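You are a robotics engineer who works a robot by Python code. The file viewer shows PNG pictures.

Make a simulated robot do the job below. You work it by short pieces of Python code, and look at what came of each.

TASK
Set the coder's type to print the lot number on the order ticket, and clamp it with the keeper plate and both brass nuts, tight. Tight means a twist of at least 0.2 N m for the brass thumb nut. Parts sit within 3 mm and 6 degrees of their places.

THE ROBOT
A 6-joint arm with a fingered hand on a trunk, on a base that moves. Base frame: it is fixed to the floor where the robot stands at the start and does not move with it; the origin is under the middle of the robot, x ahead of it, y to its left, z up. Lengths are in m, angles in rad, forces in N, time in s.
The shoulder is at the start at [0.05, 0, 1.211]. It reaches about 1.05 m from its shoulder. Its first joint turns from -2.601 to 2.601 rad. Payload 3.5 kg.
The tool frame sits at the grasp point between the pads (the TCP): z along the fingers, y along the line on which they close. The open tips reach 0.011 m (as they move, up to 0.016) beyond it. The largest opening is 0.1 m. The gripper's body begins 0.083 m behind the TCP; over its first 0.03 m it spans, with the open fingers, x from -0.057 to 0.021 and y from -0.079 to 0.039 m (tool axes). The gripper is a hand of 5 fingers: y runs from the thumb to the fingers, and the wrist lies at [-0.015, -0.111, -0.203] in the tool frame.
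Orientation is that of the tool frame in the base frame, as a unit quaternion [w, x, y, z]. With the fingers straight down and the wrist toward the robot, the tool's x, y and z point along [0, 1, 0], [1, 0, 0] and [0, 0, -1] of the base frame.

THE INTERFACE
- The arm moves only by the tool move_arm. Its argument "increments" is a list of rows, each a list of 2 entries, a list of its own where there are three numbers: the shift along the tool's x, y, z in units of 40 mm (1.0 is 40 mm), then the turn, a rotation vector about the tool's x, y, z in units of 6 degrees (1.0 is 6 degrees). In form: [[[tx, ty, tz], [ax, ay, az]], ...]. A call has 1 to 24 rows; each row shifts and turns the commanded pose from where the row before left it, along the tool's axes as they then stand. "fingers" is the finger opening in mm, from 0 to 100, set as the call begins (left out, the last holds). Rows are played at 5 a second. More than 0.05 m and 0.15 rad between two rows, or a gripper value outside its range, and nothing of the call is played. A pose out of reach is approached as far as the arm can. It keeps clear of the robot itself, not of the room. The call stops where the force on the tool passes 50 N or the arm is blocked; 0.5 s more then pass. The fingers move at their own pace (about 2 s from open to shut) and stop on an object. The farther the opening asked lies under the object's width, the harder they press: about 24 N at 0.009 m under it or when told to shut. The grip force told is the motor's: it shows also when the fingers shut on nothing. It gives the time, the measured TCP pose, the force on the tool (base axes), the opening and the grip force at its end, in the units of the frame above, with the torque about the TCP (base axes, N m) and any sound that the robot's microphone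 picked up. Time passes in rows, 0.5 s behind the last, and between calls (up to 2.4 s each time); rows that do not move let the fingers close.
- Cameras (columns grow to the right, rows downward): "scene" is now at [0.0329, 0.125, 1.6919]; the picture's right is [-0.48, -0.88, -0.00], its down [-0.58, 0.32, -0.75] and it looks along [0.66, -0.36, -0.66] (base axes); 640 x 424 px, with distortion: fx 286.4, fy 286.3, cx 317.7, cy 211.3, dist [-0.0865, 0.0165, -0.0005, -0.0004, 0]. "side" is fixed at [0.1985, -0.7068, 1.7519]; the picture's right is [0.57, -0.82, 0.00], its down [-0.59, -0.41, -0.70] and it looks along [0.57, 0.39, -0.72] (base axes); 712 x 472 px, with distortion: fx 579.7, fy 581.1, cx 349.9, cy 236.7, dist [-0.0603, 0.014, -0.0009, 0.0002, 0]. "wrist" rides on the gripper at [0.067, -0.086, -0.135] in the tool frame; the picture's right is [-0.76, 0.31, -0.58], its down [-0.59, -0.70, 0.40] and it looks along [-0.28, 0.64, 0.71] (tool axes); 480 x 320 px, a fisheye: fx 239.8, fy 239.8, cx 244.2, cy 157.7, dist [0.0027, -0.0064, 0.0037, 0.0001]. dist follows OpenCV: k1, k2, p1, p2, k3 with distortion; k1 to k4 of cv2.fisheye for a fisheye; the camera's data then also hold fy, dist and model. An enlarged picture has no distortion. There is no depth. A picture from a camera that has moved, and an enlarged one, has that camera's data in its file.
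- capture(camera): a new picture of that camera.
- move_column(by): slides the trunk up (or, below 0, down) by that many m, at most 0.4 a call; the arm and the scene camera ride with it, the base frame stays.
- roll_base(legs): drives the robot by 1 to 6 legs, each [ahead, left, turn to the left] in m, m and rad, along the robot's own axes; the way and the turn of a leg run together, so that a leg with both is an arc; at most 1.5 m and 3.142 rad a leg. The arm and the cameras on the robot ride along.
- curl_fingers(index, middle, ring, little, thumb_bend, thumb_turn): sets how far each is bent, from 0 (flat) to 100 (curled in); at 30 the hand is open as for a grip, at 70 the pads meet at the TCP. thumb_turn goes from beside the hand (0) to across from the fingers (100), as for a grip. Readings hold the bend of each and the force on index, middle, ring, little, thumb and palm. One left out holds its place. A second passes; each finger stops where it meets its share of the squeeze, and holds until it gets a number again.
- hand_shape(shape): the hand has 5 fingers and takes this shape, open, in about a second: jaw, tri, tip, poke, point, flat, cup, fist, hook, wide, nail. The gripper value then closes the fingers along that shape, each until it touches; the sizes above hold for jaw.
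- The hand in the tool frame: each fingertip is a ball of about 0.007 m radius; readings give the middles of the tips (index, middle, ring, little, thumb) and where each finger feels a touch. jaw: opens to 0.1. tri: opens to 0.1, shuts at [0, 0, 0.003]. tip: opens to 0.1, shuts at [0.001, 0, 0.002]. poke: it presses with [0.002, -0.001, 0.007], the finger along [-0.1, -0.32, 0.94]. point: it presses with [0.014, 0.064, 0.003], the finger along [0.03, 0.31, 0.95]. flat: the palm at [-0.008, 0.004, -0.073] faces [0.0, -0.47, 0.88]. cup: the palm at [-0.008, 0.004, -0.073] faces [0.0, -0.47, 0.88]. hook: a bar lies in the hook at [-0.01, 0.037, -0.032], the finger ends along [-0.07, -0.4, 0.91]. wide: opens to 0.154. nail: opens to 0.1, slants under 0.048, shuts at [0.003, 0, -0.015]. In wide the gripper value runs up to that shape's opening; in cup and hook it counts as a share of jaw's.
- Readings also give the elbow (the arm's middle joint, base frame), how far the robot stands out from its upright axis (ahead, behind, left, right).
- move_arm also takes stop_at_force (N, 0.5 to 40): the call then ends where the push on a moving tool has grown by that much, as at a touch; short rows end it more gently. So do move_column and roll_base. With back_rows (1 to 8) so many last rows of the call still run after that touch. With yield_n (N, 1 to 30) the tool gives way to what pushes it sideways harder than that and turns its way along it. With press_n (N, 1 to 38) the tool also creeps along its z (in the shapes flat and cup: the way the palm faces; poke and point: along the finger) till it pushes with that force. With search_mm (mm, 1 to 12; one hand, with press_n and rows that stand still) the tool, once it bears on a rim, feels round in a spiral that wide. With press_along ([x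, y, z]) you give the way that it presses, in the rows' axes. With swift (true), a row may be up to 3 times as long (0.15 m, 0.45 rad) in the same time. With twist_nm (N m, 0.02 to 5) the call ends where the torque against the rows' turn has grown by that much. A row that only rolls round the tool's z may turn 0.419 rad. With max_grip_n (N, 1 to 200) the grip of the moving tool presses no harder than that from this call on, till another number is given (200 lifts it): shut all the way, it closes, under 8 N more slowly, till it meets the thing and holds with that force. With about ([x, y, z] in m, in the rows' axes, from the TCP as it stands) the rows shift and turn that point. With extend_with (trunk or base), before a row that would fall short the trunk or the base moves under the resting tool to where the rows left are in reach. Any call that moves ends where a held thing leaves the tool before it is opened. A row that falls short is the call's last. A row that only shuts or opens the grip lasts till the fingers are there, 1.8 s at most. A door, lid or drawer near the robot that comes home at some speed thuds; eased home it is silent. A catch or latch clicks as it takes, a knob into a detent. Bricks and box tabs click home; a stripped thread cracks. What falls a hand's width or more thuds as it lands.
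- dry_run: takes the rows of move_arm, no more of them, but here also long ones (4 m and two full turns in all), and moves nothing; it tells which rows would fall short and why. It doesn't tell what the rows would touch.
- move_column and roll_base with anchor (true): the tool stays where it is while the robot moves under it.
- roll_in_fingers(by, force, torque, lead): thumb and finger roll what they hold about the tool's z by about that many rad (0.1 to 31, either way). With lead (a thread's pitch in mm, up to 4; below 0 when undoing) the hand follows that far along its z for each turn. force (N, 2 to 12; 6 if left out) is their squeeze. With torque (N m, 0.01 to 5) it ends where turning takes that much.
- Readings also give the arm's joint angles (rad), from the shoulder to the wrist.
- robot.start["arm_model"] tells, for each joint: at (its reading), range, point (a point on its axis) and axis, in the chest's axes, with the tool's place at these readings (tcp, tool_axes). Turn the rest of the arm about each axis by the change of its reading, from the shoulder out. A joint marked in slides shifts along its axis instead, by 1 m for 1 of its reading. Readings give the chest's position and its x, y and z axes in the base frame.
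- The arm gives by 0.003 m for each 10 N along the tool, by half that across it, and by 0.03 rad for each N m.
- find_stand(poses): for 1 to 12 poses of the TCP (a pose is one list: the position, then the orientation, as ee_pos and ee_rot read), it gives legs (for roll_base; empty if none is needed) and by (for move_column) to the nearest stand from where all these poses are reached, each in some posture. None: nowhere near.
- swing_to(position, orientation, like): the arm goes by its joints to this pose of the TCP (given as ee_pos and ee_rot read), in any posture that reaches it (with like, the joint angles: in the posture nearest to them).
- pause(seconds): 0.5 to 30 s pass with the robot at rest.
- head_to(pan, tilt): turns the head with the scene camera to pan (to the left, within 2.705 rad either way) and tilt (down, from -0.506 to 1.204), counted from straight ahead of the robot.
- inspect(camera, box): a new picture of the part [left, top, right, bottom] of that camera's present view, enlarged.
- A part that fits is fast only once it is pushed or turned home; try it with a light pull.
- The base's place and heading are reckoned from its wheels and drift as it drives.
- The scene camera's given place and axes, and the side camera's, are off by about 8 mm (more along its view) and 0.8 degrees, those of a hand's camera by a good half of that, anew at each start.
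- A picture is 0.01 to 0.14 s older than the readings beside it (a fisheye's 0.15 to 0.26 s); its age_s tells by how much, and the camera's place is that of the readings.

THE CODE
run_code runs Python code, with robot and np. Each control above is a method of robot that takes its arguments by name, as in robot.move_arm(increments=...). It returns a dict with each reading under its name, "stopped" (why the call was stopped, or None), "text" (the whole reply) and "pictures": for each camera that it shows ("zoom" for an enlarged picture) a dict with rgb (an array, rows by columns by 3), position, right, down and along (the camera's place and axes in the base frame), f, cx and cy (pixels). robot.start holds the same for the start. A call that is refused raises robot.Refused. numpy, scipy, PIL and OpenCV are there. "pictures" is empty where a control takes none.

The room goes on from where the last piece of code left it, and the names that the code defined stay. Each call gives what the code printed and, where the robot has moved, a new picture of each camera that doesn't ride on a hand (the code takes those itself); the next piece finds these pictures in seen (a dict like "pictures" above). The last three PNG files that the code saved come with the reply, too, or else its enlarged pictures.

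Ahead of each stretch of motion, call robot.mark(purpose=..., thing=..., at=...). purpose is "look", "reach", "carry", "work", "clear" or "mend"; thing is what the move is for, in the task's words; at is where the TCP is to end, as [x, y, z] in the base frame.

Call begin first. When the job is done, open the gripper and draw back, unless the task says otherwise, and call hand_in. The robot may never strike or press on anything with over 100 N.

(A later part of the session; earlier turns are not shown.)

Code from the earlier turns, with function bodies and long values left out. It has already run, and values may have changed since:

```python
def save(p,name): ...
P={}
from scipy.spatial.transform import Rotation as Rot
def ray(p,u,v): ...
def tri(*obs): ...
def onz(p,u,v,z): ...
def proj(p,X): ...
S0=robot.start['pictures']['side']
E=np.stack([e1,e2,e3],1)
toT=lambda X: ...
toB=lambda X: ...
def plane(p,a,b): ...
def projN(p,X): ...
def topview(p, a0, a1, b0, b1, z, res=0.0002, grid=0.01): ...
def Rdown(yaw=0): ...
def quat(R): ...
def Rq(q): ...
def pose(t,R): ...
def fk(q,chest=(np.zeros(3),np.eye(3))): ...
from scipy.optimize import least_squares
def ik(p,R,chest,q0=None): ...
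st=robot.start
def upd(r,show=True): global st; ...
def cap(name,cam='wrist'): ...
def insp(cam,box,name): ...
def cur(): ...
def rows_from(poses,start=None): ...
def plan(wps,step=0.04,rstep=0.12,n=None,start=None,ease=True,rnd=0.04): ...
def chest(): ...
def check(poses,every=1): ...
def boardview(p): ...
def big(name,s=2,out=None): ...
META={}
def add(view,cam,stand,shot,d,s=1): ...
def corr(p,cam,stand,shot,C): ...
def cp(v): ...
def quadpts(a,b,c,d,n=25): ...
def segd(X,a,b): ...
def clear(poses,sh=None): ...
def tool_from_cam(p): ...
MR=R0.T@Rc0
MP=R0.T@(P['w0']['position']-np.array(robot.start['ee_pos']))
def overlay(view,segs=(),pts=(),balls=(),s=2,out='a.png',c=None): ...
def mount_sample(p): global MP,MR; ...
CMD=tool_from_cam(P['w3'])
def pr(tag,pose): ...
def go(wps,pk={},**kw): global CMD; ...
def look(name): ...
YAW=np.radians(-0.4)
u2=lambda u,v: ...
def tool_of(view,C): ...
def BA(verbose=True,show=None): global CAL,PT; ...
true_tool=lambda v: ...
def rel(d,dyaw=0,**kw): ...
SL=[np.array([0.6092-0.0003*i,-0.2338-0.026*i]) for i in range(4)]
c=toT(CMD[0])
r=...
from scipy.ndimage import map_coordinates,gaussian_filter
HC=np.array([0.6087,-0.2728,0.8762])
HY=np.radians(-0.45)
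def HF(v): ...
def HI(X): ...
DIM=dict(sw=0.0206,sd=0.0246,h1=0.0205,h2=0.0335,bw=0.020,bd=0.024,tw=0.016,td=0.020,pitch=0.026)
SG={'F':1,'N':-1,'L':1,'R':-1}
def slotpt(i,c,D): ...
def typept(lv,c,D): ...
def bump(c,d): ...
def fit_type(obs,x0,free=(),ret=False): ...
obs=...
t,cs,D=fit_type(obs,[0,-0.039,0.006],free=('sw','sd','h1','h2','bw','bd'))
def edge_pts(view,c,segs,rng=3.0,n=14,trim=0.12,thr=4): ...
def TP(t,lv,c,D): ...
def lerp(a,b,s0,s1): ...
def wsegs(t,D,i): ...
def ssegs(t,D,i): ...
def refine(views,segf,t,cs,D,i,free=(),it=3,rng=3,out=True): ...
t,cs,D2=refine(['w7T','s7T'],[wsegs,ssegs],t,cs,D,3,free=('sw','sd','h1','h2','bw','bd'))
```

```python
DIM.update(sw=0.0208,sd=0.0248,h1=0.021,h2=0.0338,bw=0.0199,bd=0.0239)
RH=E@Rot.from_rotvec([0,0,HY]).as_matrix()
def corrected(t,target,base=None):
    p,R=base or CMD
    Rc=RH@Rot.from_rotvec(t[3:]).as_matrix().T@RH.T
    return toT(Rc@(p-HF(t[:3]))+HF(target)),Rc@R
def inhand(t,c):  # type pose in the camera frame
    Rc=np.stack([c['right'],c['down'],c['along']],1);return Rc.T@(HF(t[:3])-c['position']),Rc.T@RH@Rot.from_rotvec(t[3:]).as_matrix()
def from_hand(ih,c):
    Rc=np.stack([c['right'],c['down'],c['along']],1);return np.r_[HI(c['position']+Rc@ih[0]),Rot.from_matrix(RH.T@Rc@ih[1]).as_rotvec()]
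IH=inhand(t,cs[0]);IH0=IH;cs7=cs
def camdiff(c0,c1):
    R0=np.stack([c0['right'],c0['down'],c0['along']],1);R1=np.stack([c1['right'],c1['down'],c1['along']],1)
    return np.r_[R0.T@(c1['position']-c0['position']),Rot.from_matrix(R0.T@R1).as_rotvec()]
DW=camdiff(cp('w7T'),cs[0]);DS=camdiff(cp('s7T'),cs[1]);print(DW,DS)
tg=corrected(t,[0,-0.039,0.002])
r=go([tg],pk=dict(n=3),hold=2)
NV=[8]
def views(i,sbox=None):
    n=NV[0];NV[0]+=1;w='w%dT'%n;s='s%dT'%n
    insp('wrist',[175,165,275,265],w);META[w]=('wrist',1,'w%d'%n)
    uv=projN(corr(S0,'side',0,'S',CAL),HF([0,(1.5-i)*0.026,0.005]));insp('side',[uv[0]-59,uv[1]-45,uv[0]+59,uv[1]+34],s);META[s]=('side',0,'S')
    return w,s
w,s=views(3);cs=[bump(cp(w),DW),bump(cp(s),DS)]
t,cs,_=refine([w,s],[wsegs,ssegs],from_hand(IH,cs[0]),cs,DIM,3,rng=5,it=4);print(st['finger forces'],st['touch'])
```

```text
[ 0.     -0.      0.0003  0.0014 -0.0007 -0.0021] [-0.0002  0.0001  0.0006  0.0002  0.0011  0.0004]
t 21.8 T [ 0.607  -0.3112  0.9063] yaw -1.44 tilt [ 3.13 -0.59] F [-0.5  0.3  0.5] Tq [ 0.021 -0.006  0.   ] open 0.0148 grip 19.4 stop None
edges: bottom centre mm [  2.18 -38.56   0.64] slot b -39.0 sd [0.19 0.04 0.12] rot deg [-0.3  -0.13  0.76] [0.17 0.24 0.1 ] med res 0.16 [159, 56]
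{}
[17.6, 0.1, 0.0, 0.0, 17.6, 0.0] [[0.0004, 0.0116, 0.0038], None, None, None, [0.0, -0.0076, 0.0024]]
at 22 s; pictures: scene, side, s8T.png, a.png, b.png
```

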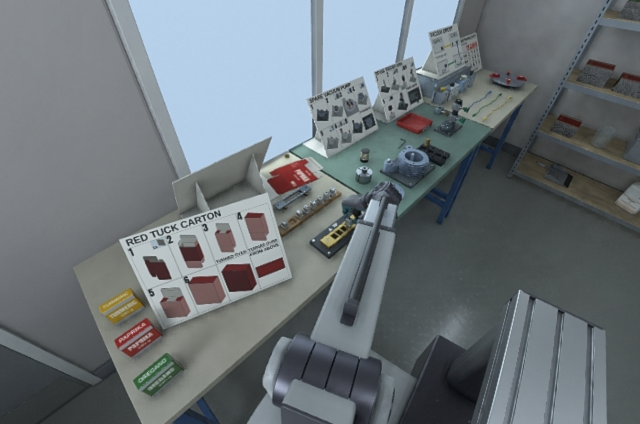

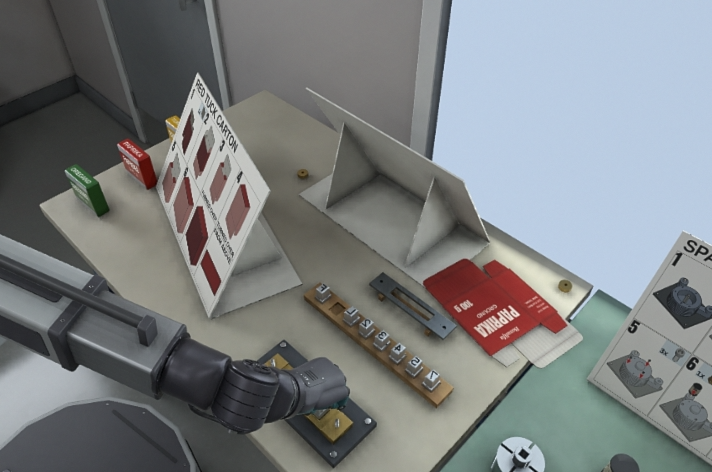

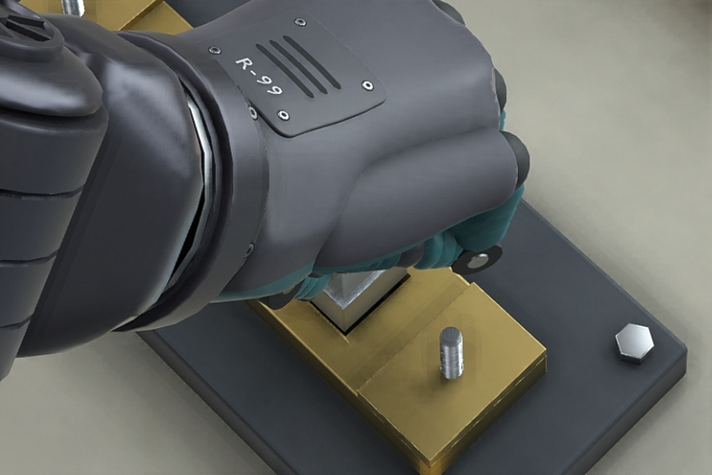

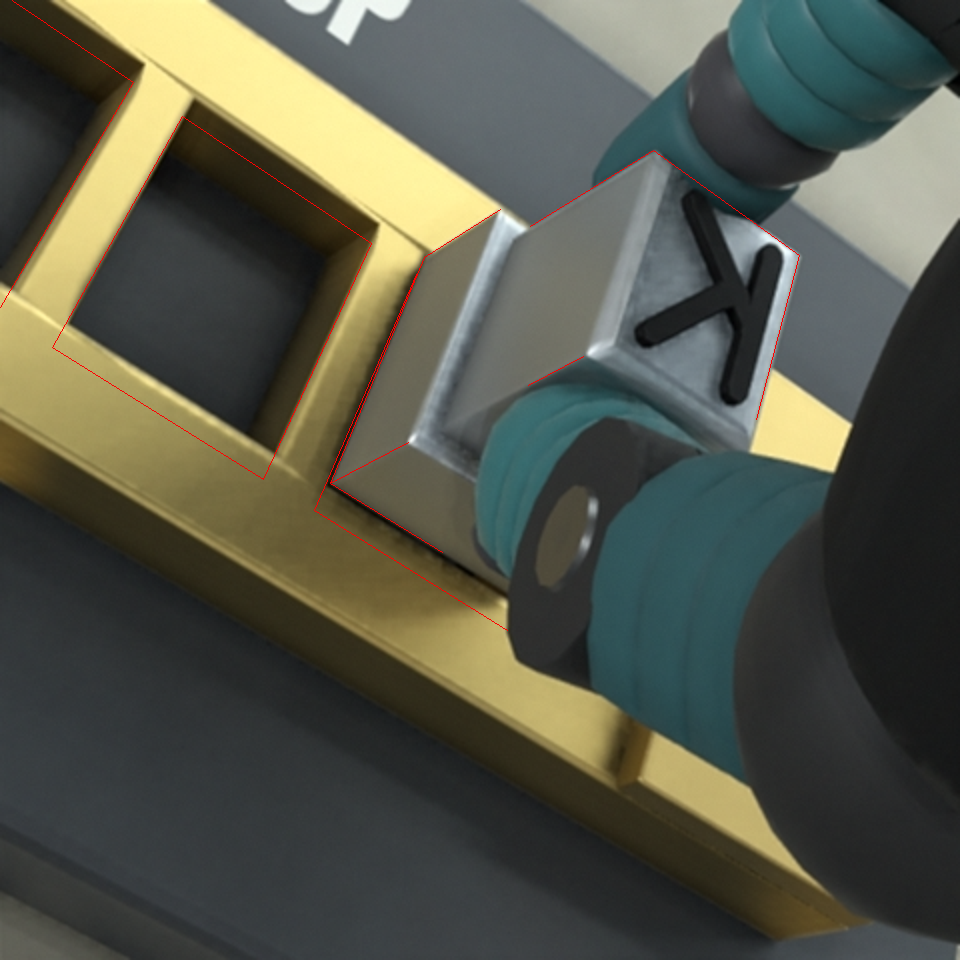

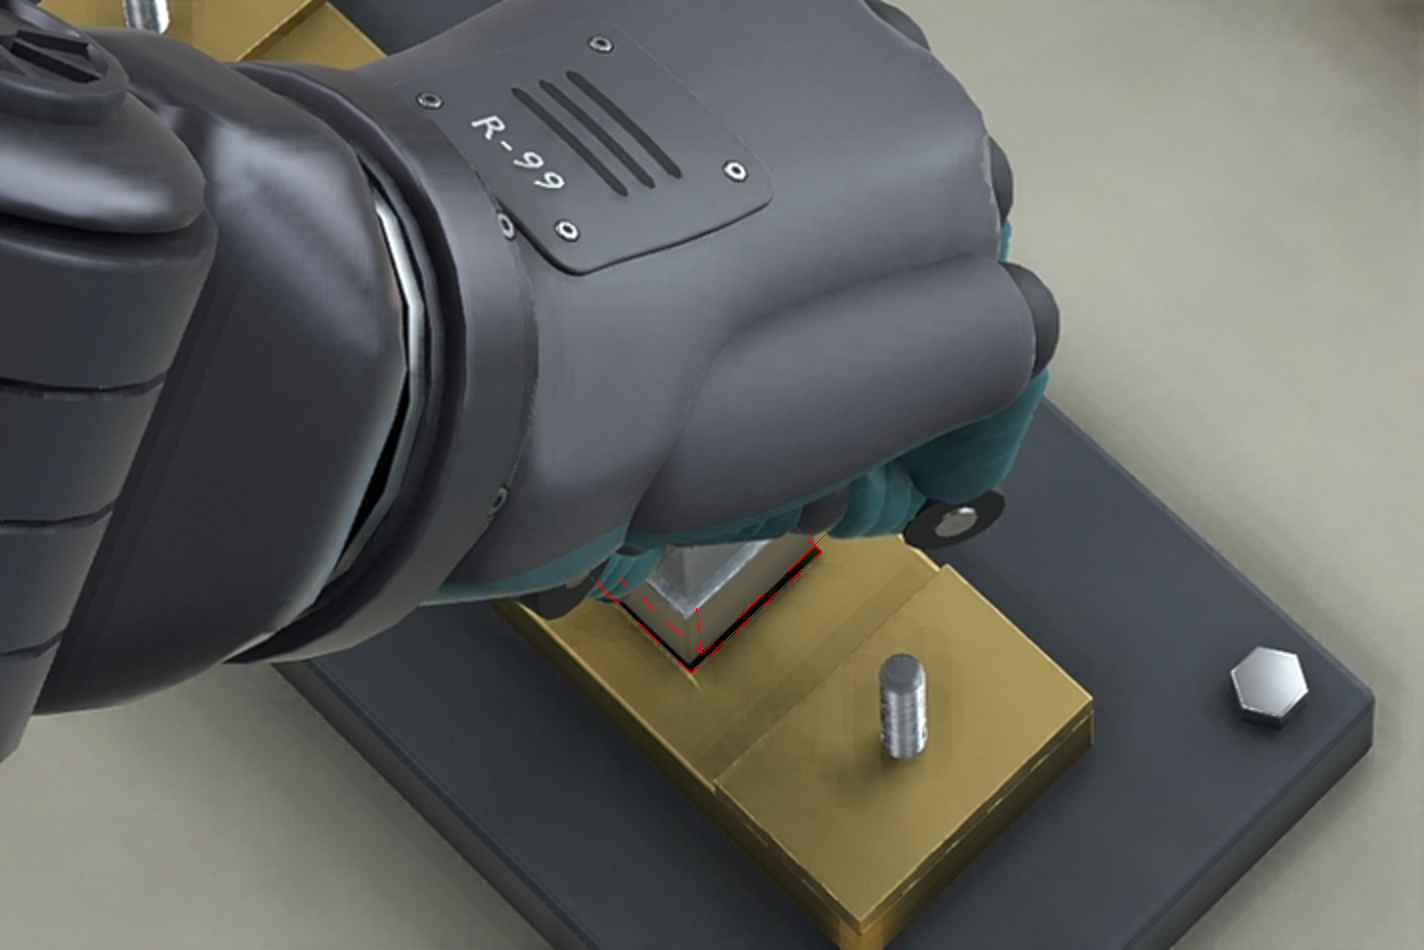

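```python
def coarse(view,c,segs,R=24):
    img=gaussian_filter(np.asarray(P[view]['rgb']).astype(float),(1.2,1.2,0));gy,gx=np.gradient(img,axis=(0,1));H,W=img.shape[:2]
    Q=[];N=[]
    for a,b in segs:
        A,B=projN(c,a),projN(c,b);d=(B-A)/np.linalg.norm(B-A)
        for s in np.linspace(.1,.9,12): Q.append(A+(B-A)*s);N.append([-d[1],d[0]])
    Q=np.array(Q);N=np.array(N);best=(-1,0,0)
    for du in range(-R,R+1):
        for dv in range(-R,R+1):
            u=np.round(Q[:,0]+du).astype(int);v=np.round(Q[:,1]+dv).astype(int);m=(u>=0)&(u<W)&(v>=0)&(v<H)
            g=np.linalg.norm(gx[v[m],u[m]]*N[m,:1]+gy[v[m],u[m]]*N[m,1:],axis=1);sc=np.sqrt(g).sum()/len(Q)
            if sc>best[0]: best=(sc,du,dv)
    return np.array(best[1:],float)
def shift_cam(c,X,duv):
    z=(X-c['position'])@c['along'];return bump(c,np.r_[-duv*z/c['f'],0,0,0,0])
def hsegs(i,D=None):
    D=D or DIM;S=lambda j,c:HF(slotpt(j,c,D));L=[]
    for j in range(max(0,i-2),i): L+=[(S(j,'FL'),S(j,'FR')),(S(j,'FL'),S(j,'NL')),(S(j,'NL'),S(j,'NR')),(S(j,'FR'),S(j,'NR'))]
    return L
c0=bump(cp(w),DW);t0=from_hand(IH,c0);ih=IH
duv=coarse(w,c0,hsegs(3));c1=shift_cam(c0,HF([0,-0.013,0]),duv);print('holder shift px',duv)
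t0=from_hand(IH,c1);duv=coarse(w,c1,wsegs(t0,DIM,3)[:8],R=10);print('type shift px',duv)
t0[:3]=HI(HF(t0[:3])+(c1['right']*duv[0]+c1['down']*duv[1])*0.18/c1['f']);print(t0)
t,cs,_=refine([w,s],[wsegs,ssegs],t0,[c1,bump(cp(s),DS)],DIM,3,rng=2,it=3)
```

```text
holder shift px [ 12. -14.]
type shift px [-3.  0.]
[ 0.0004 -0.0388 -0.001  -0.0005  0.0061 -0.0005]
edges: bottom centre mm [  0.16 -38.9   -1.12] slot b -39.0 sd [0.07 0.04 0.1 ] rot deg [0.84 0.38 0.31] [0.21 0.28 0.11] med res 0.39 [207, 77]
{}
at 22 s; pictures: a.png, b.png
```

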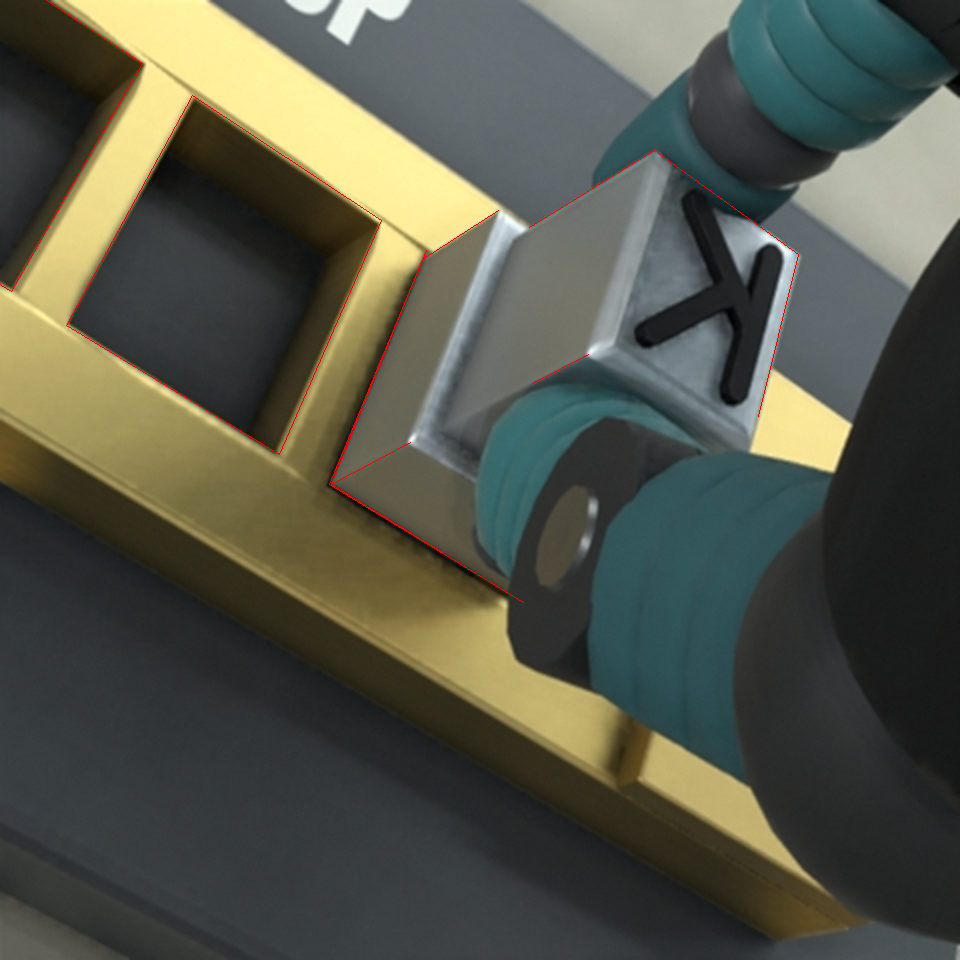

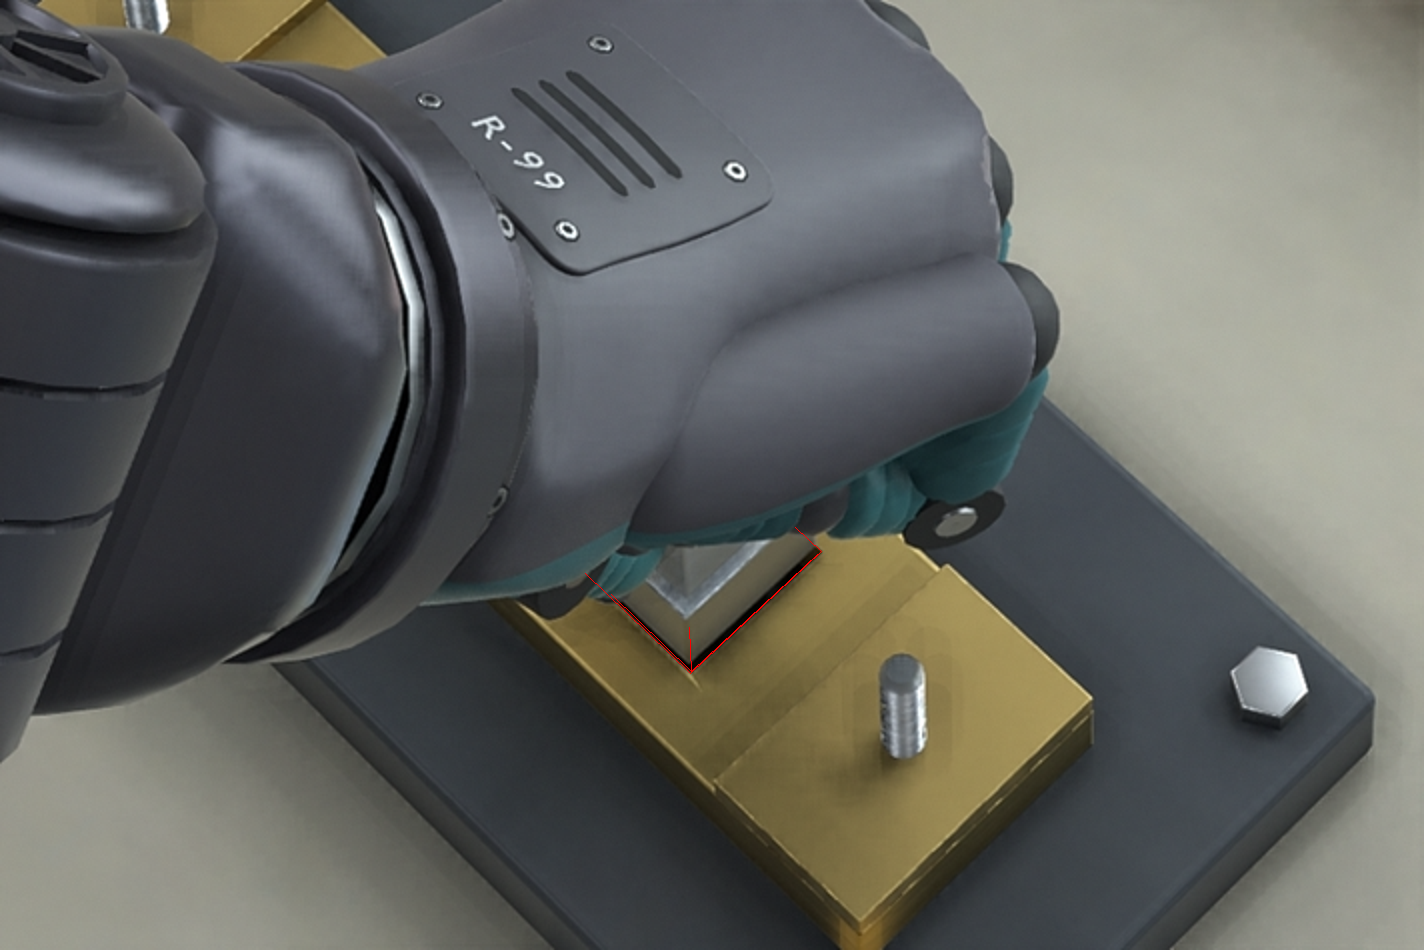

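```python
c=toT(CMD[0]);CMD_before=CMD
pl=[(toB(c+[0.0001,-0.0004,0]),CMD[1])]+[(toB(c+[0.0001,-0.0004,-0.002*k]),CMD[1]) for k in range(1,8)]
r=upd(robot.move_arm(increments=rows_from(pl,CMD),stop_at_force=4));print(r['text'])
w,s=views(3);big(w);big(s)
```

```text
t 24.1 T [ 0.6071 -0.3117  0.8952] yaw -1.44 tilt [ 3.51 -0.32] F [ 0.3 -0.6  1. ] Tq [0.034 0.036 0.01 ] open 0.0142 grip 20.1 stop stopped in row 8: the force on the tool changed by as much as was asked; the commanded pose now lies on the row's line, as far along as the tool got
time_s: 24.1
ee_pos: [0.5461, -0.4093, 0.8952]
ee_rot: [0.025, 0.772, 0.635, 0.018]
ft_force: [0.2, -0.6, 1.0]
wrist_torque: [0.04, 0.03, 0.01]
opening: 0.0142
gripper_force: 20.1
shape: tip
bend: [62.0, 100.0, 100.0, 100.0, 65.0, 100.0]
finger forces: [17.3, 0.1, 0.0, 0.1, 17.1, 0.1]
fingertips: [[0.0008, 0.0149, 0.0029], [-0.0082, -0.0154, -0.0496], [-0.0226, -0.0205, -0.0539], [-0.0315, -0.0173, -0.0638], [0.0009, -0.0123, 0.0019]]
touch: [[0.0003, 0.0125, 0.0028], -, -, -, [0.0007, -0.0072, 0.003]]
joint angles: [1.314, 1.365, 0.0, 0.103, 0.703, -1.122, -1.358]
elbow: [0.3998, -0.3043, 1.1135]
joints allow a turn about the tool's z of: [3.84, -1.92]
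trunk travel left (down, up): [-0.706, 0.004]
robot x, y, heading: [0.2291, 0.1548, 0.003]
stands out: [0.354, 0.339, 0.32, 0.626]
chest position: [0.2287, 0.1522, 1.2108]
chest axes: [[1.0, -0.0026, 0.0015], [0.0026, 1.0, 0.0006], [-0.0015, -0.0006, 1.0]]
head pan, tilt: [-0.951, 0.798]
stopped in row 8: the force on the tool changed by as much as was asked; the commanded pose now lies on the row's line, as far along as the tool got
at 24 s; pictures: scene, side, s9T.png, w9T_b.png, s9T_b.png
```

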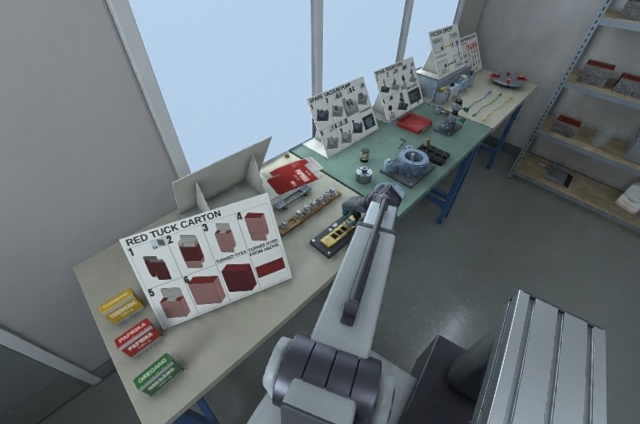

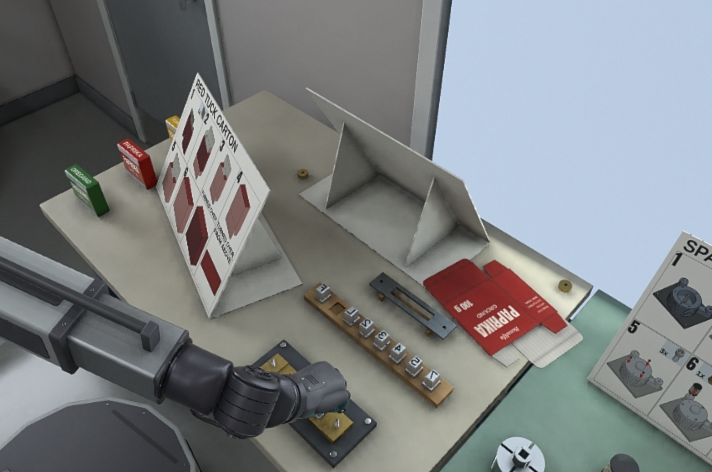

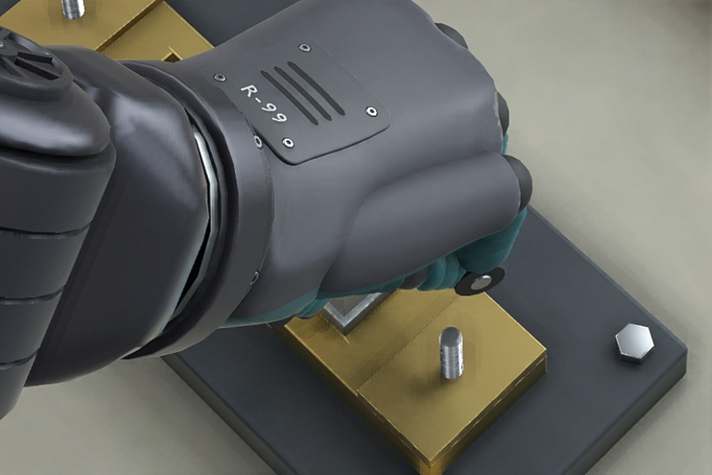

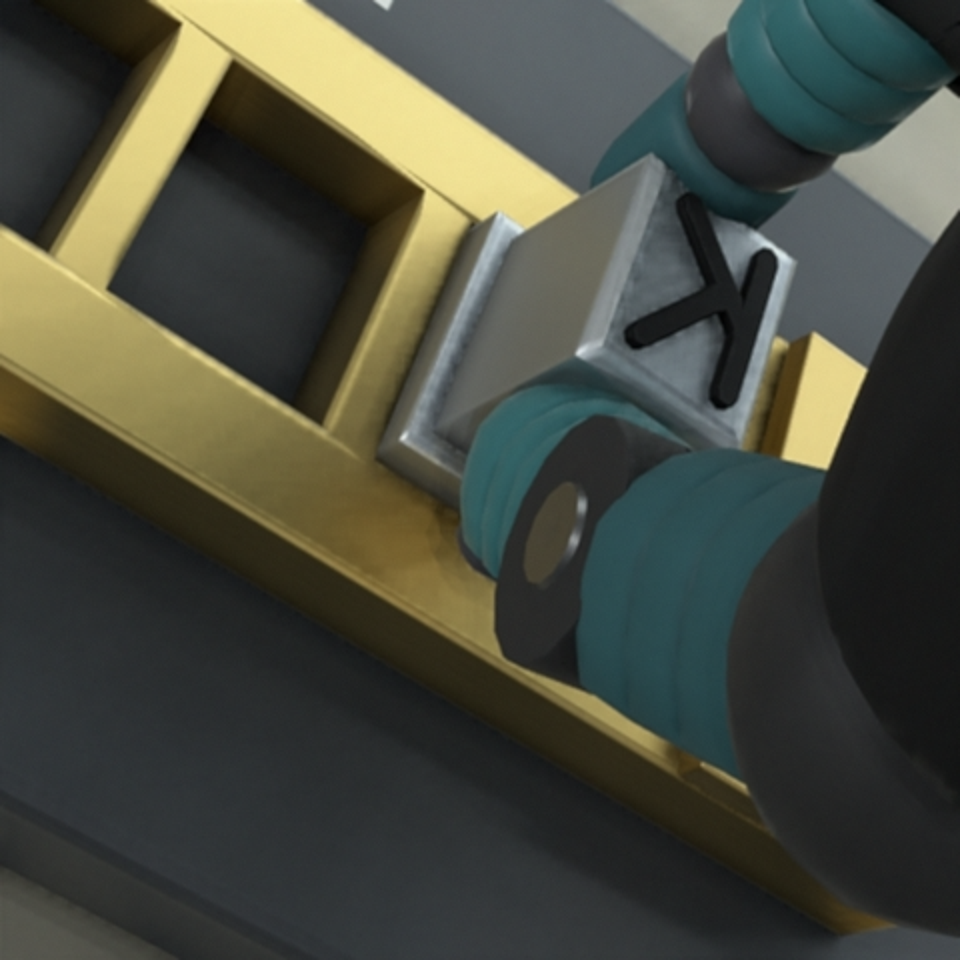

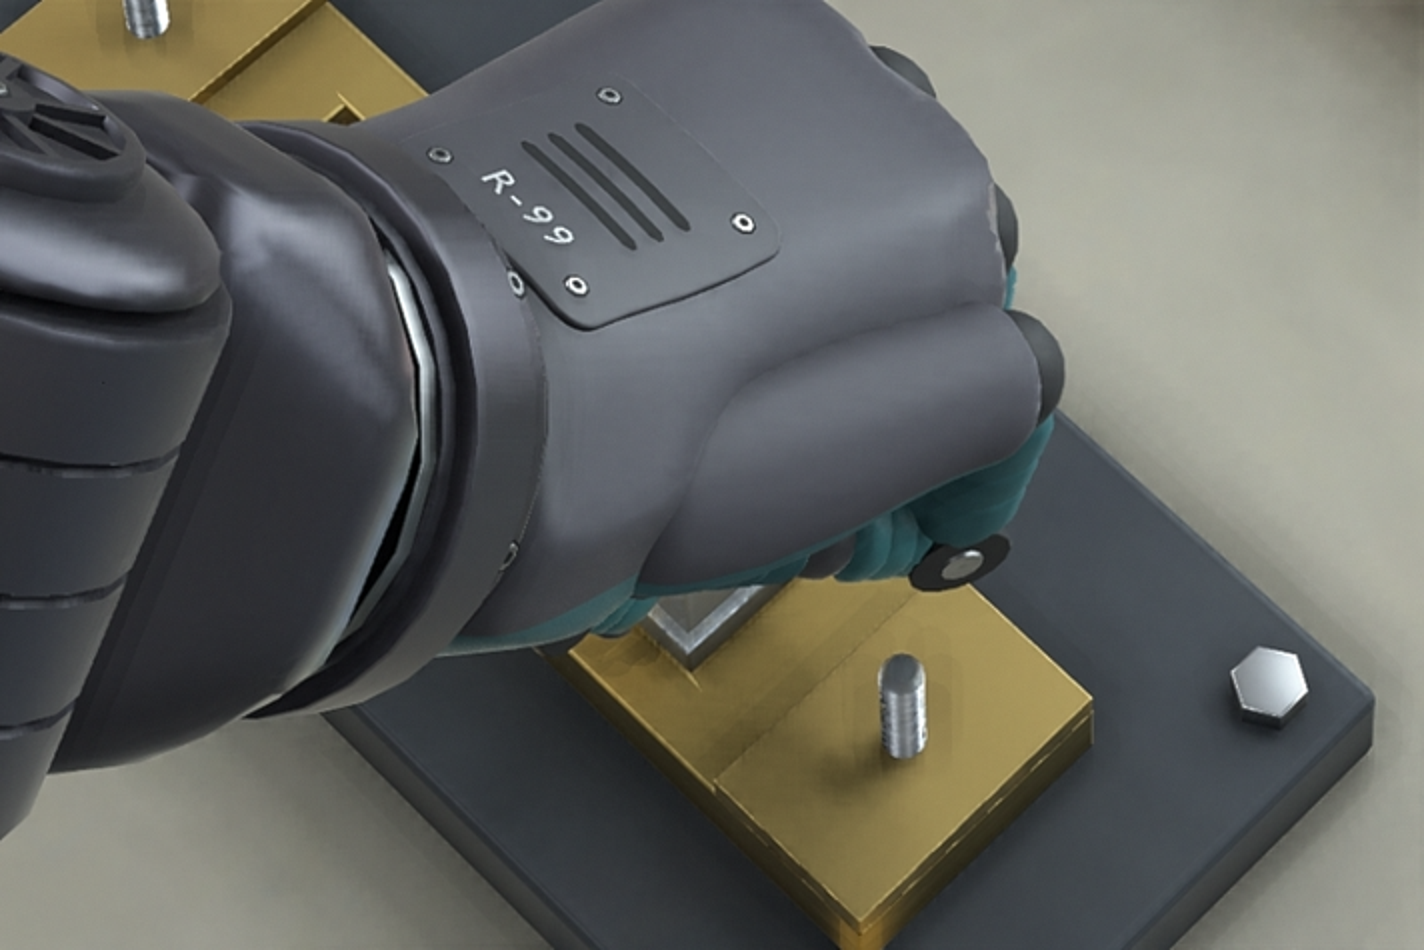

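```python
CMD=(toB(c+[0.0001,-0.0004,-0.0112]),CMD[1])
TY={'2':np.array([0.7786,-0.2551]),'5':np.array([0.7781,-0.3686]),'7':np.array([0.7779,-0.4064])}
def release_and_go(wps,opening,pk,hold=2):
    global CMD
    pl=[CMD]+plan(wps,start=CMD,**pk);pl+=[pl[-1]]*hold
    r=upd(robot.move_arm(increments=rows_from(pl,CMD),fingers=opening));CMD=pl[-1]
    if r['stopped']: print(r['text'])
    return r
def to_type(k,off=(-0.0035,0.0002)):
    c=toT(CMD[0]);g=TY[k]+off
    robot.mark(purpose='clear',thing='type',at=list(map(float,toB([c[0],c[1],0.925]))))
    robot.mark(purpose='reach',thing='type '+k,at=list(map(float,toB([g[0],g[1],0.8895]))))
    return release_and_go([([c[0],c[1],0.935],CMD[1]),([g[0],g[1],0.935],Rdown(YAW)),([g[0],g[1],0.8895],Rdown(YAW))],34,dict(step=0.028,rnd=0.02))
r=to_type('2');print(r['fingertips'])
def type_top_segs(t,D,i=None):
    T=lambda lv,c:TP(t,lv,c,D);sh=lambda c:HF(t[:3]+Rot.from_rotvec(t[3:]).apply(typept('t',c,D)-[0,0,D['h1']]))
    return [lerp(T('t','FL'),sh('FL'),0,.85),(T('t','FL'),T('t','FR')),(T('t','FR'),T('t','NR')),lerp(T('t','NL'),sh('NL'),0,.6),lerp(T('t','NR'),sh('NR'),0,.7),lerp(T('f','FL'),T('b','FL'),0,.4)]
def rack_check(k):
    n=NV[0];NV[0]+=1;w='w%dT'%n;insp('wrist',[175,165,275,265],w);META[w]=('wrist',1,'w%d'%n);c=cp(w)
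    t=np.r_[HI(toB([*TY[k],0.8934-DIM['h2']])),0,0,0]
    duv=coarse(w,c,type_top_segs(t,DIM));c=shift_cam(c,TP(t,'t','FL',DIM),duv)
    overlay(w,segs=type_top_segs(t,DIM),c=c)
    Rc=np.stack([c['right'],c['down'],c['along']],1);d=CAL['cam']['wrist'];Rn=Rc@Rot.from_rotvec(d[3:]).as_matrix().T;R=Rn@MR.T;p=c['position']-Rn@d[:3]-R@MP
    o=R.T@(toB([*TY[k],0.8934])-p);print('shift px',duv,'type top in tool mm',(o*1000).round(1));return o
rack_check('2');pr('cmd',CMD)
```

```text
t 28.5 T [ 0.777  -0.2576  0.8891] yaw -0.72 tilt [-0.26  0.22] F [-0.3  0.1  0.3] Tq [-0.012  0.008  0.02 ] open 0.0308 grip 0.0 stop None
[[-0.0005, 0.0243, 0.0051], [-0.0085, -0.0114, -0.0321], [-0.0241, -0.0173, -0.0407], [-0.0327, -0.0162, -0.0487], [0.0002, -0.0249, 0.0025]]
shift px [ 0. -2.] type top in tool mm [ 1.4  0.9 -5.4]
cmd [ 0.7751 -0.2549  0.8895] yaw -0.40 tilt [0. 0.]
at 29 s; pictures: scene, side, w10T.png, a.png
```

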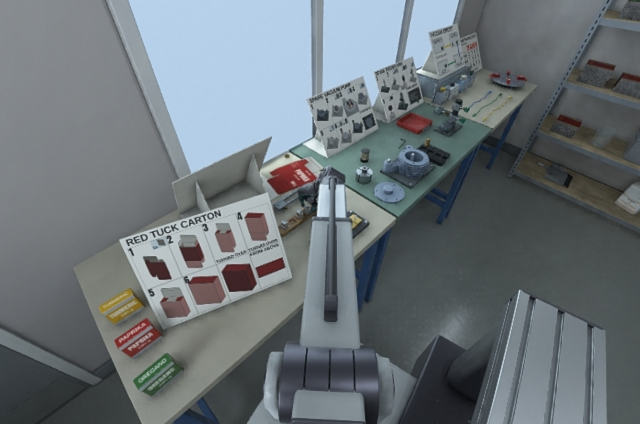

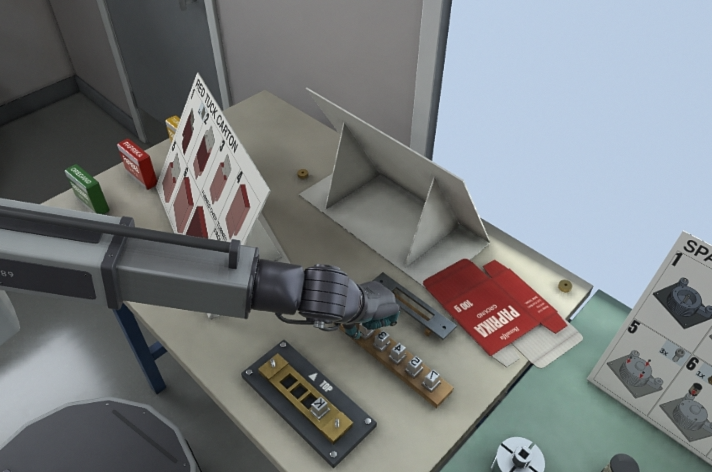

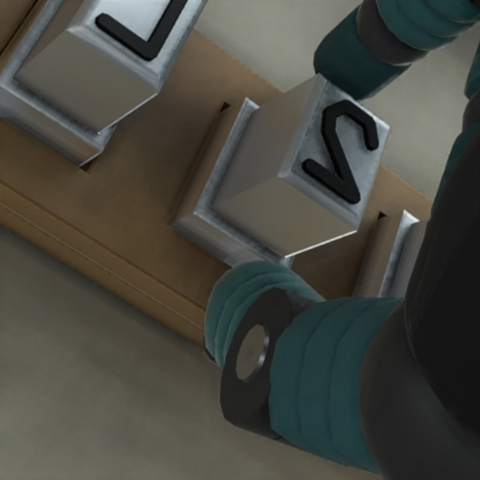

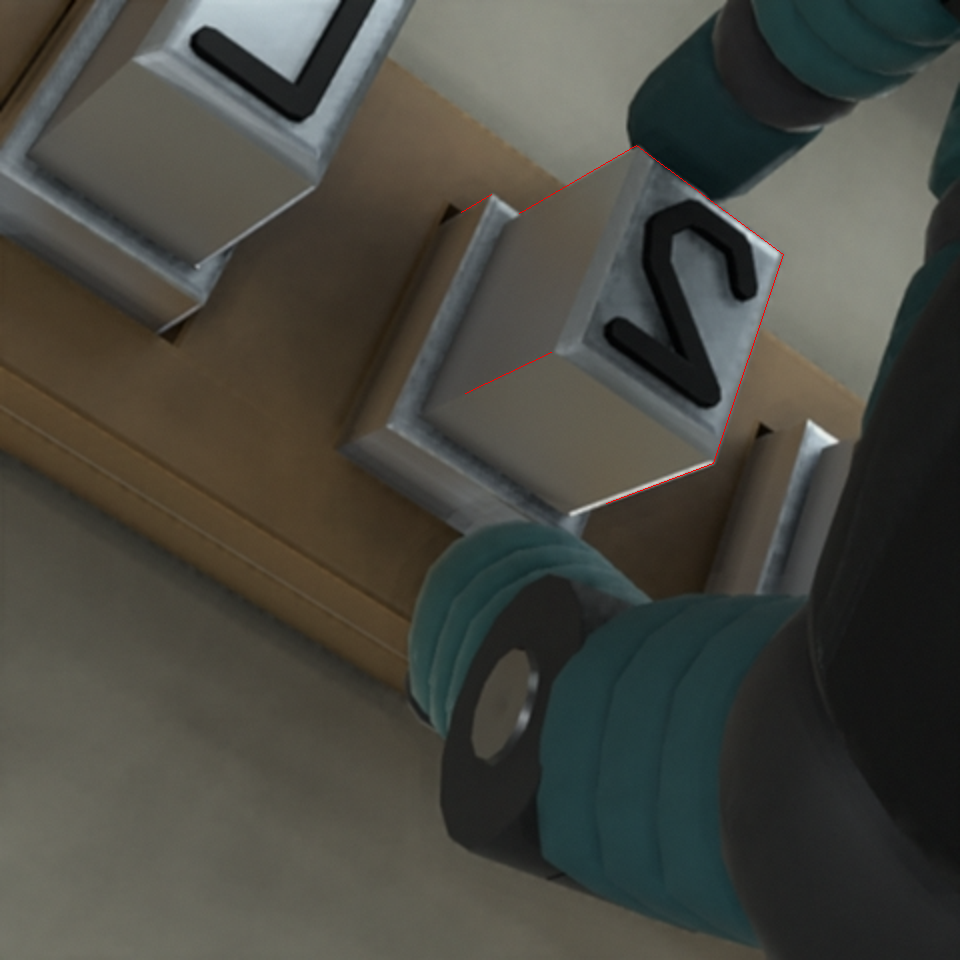

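```python
print('K insert cmd',c)
def shut(n=20):
    r=upd(robot.move_arm(increments=[[[0,0,0],[0,0,0]]],fingers=0,max_grip_n=n));print(r['finger forces'],r['touch']);return r
def carry_type(k,i,off,R=None,z=0.912):
    R=Rdown(YAW) if R is None else R
    c=toT(CMD[0]);g=toT(HF([0,(1.5-i)*0.026,0]))[:2]+off
    robot.mark(purpose='carry',thing='type '+k,at=list(map(float,toB([g[0],g[1],0.895]))))
    r=go([([c[0],c[1],0.945],CMD[1]),([g[0],g[1],0.945],R),([g[0],g[1],z],R)],pk=dict(step=0.025,rnd=0.022),hold=2);print(r['finger forces'],r['touch']);return r
r=shut()
if min(r['finger forces'][0],r['finger forces'][4])>8:
    r=carry_type('2',2,np.array([-0.0028,-0.0005]))
    w,s=views(2);big(w);big(s)
```

```text
K insert cmd [ 0.6055 -0.3107  0.9073]
t 30.6 T [ 0.777  -0.2579  0.8891] yaw -0.88 tilt [-0.26  0.22] F [ 0.  -0.7  0.6] Tq [ 0.018  0.013 -0.01 ] open 0.0177 grip 20.1 stop None
[18.1, 0.0, 0.0, 0.0, 17.9, 0.0] [[0.0022, 0.0135, 0.0039], None, None, None, [0.0, -0.0047, 0.0022]]
t 33.8 T [ 0.6083 -0.2876  0.9111] yaw -0.72 tilt [-0.26  0.22] F [ 0.2 -0.7 -0.5] Tq [-0.028 -0.015  0.01 ] open 0.0176 grip 20.4 stop None
[17.0, 0.1, 0.0, 0.0, 17.0, 0.0] [[0.0021, 0.0132, 0.003], None, None, None, [0.0022, -0.0061, 0.0012]]
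at 34 s; pictures: scene, side, s11T.png, w11T_b.png, s11T_b.png
```

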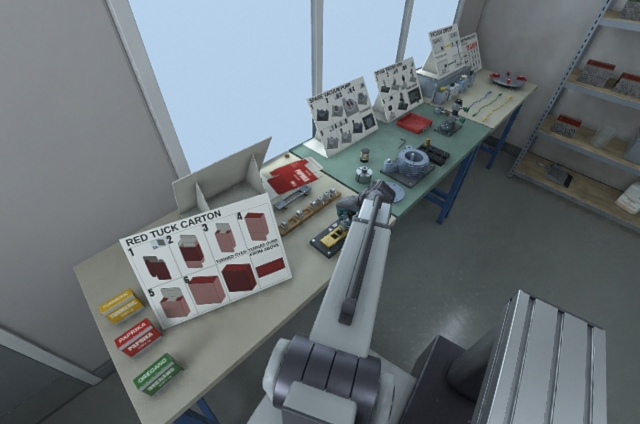

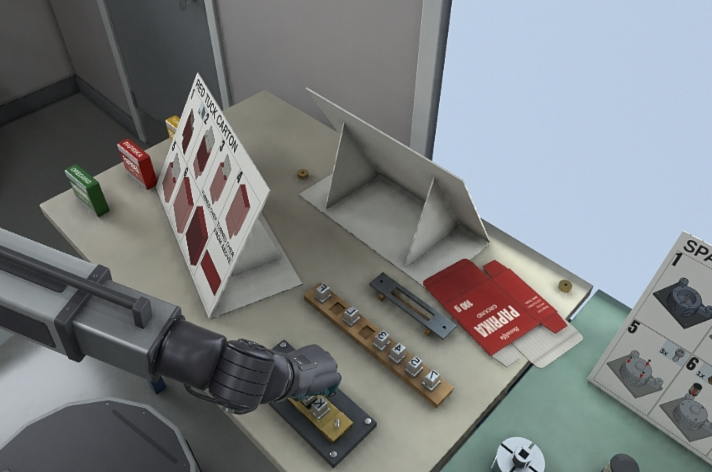

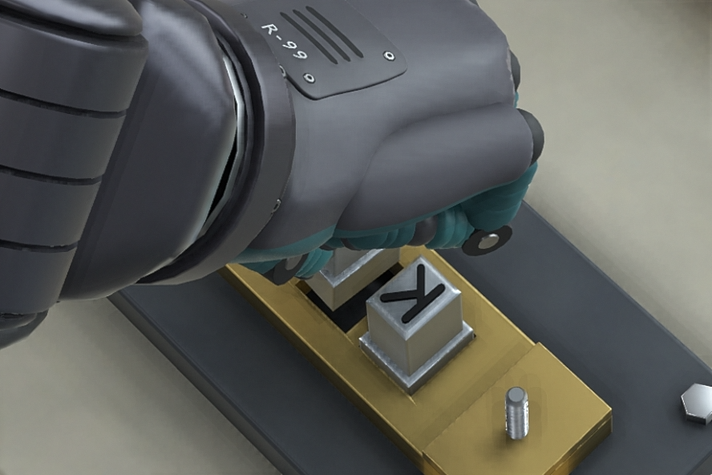

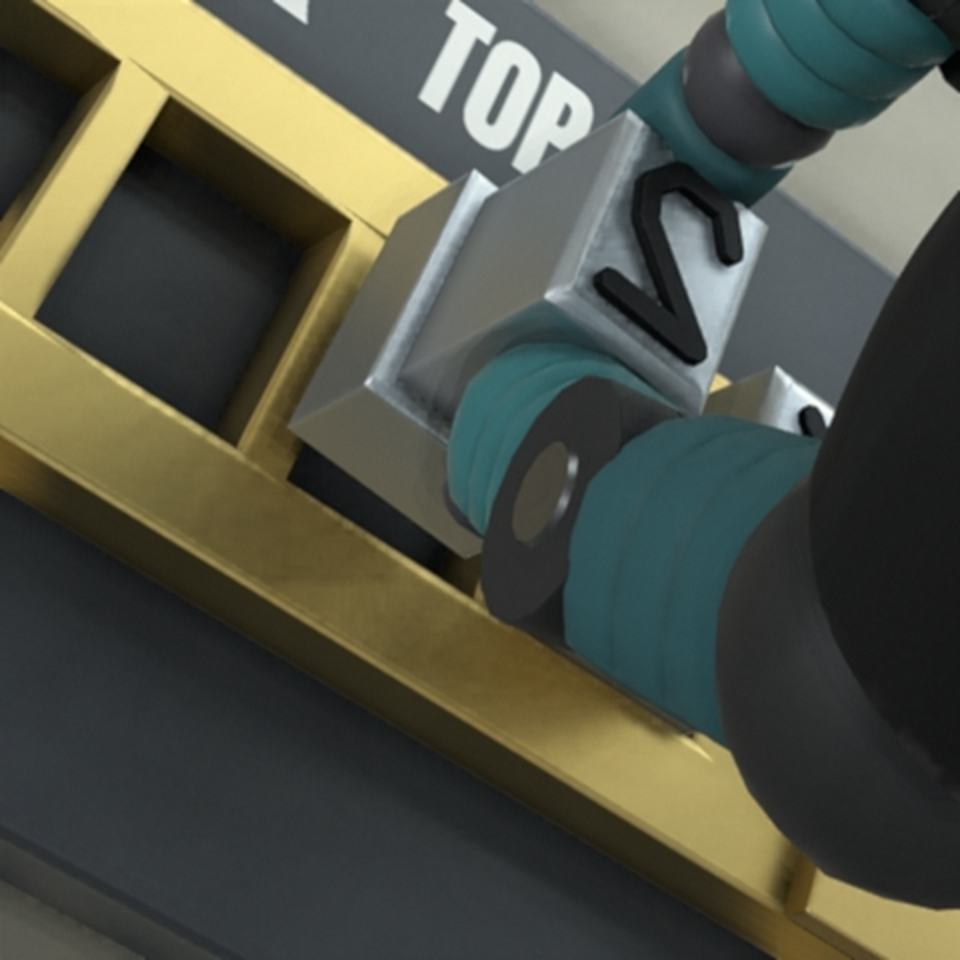

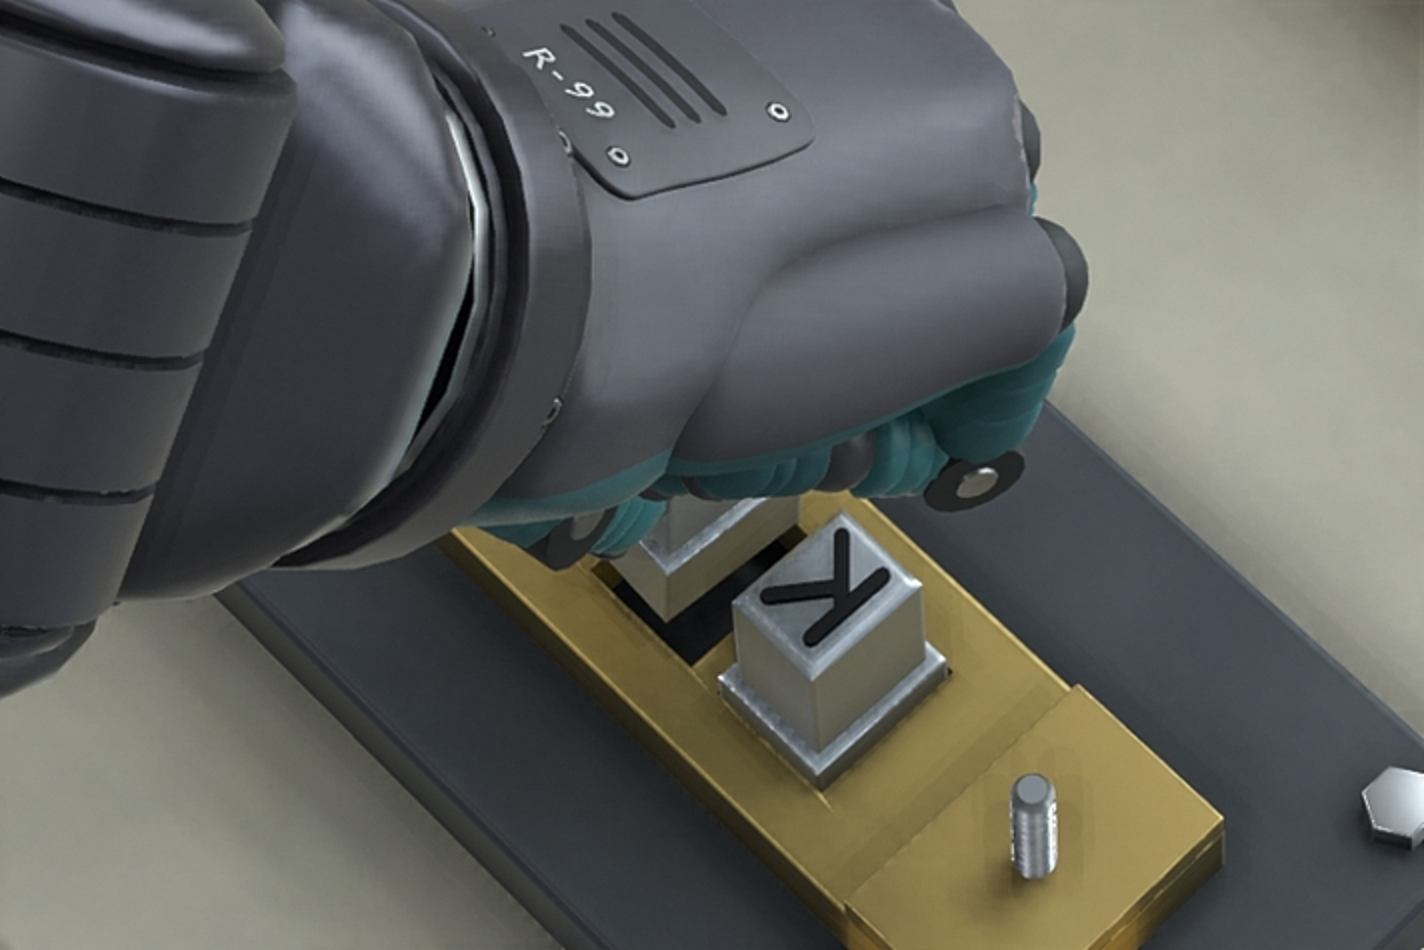

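```python
def wsegs2(t,D,i):
    L=wsegs(t,D,i);S=lambda j,c:HF(slotpt(j,c,D))
    return L[:-2]+[lerp(S(i,'NL'),S(i,'NR'),0,.9)]
def ssegs2(t,D,i):
    T=lambda lv,c:TP(t,lv,c,D);S=lambda j,c:HF(slotpt(j,c,D))
    return [lerp(T('b','NR'),T('b','FR'),0,.9),lerp(T('b','NR'),T('b','NL'),0,.6),lerp(S(i,'NR'),S(i,'FR'),0,.3),(S(i,'NR'),S(i,'NL')),(T('b','NR'),T('f','NR'))]
obs={w:{'s0FR':(120,61),'s1FL':(168,97),'s1FR':(352,220),'s1NR':(236,447),'s1NL':(33,317),'s2NL':(286,480),'s2NR':(474,597),
 't_FL':(629,110),'t_FR':(768,226),'t_NL':(545,297),'t_NR':(704,414),'f_FL':(474,169),'f_NL':(367,383),'b_FL':(397,220),'b_NL':(289,428),'b_NR':(468,559)},
 s:{'b_NR':(666,622),'f_NR':(666,571),'b_FR':(799,520),'s2NR':(693,667),'s2NL':(592,570),'stR':(1034,790)}}
t,cs,D=fit_type(obs,[0,-0.013,0.006])
t,cs,_=refine([w,s],[wsegs2,ssegs2],t,cs,DIM,2,rng=2,it=3)
```

```text
bottom centre mm [-0.29 -9.14  5.97] sd [0.12 0.08 0.21] rot deg [ 1.44  4.36 -2.69] [0.2  0.2  0.19]
{}
{'w11T:t_FL': array([-0.3, -1.3]), 'w11T:t_FR': array([ 0.5, -1.1]), 'w11T:t_NR': array([-1.3,  1.6])}
edges: bottom centre mm [ 0.22 -9.16  5.29] slot b -13.0 sd [0.05 0.03 0.1 ] rot deg [ 1.5   3.23 -2.91] [0.14 0.23 0.1 ] med res 0.17 [192, 68]
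{}
at 34 s; pictures: a.png, b.png
```

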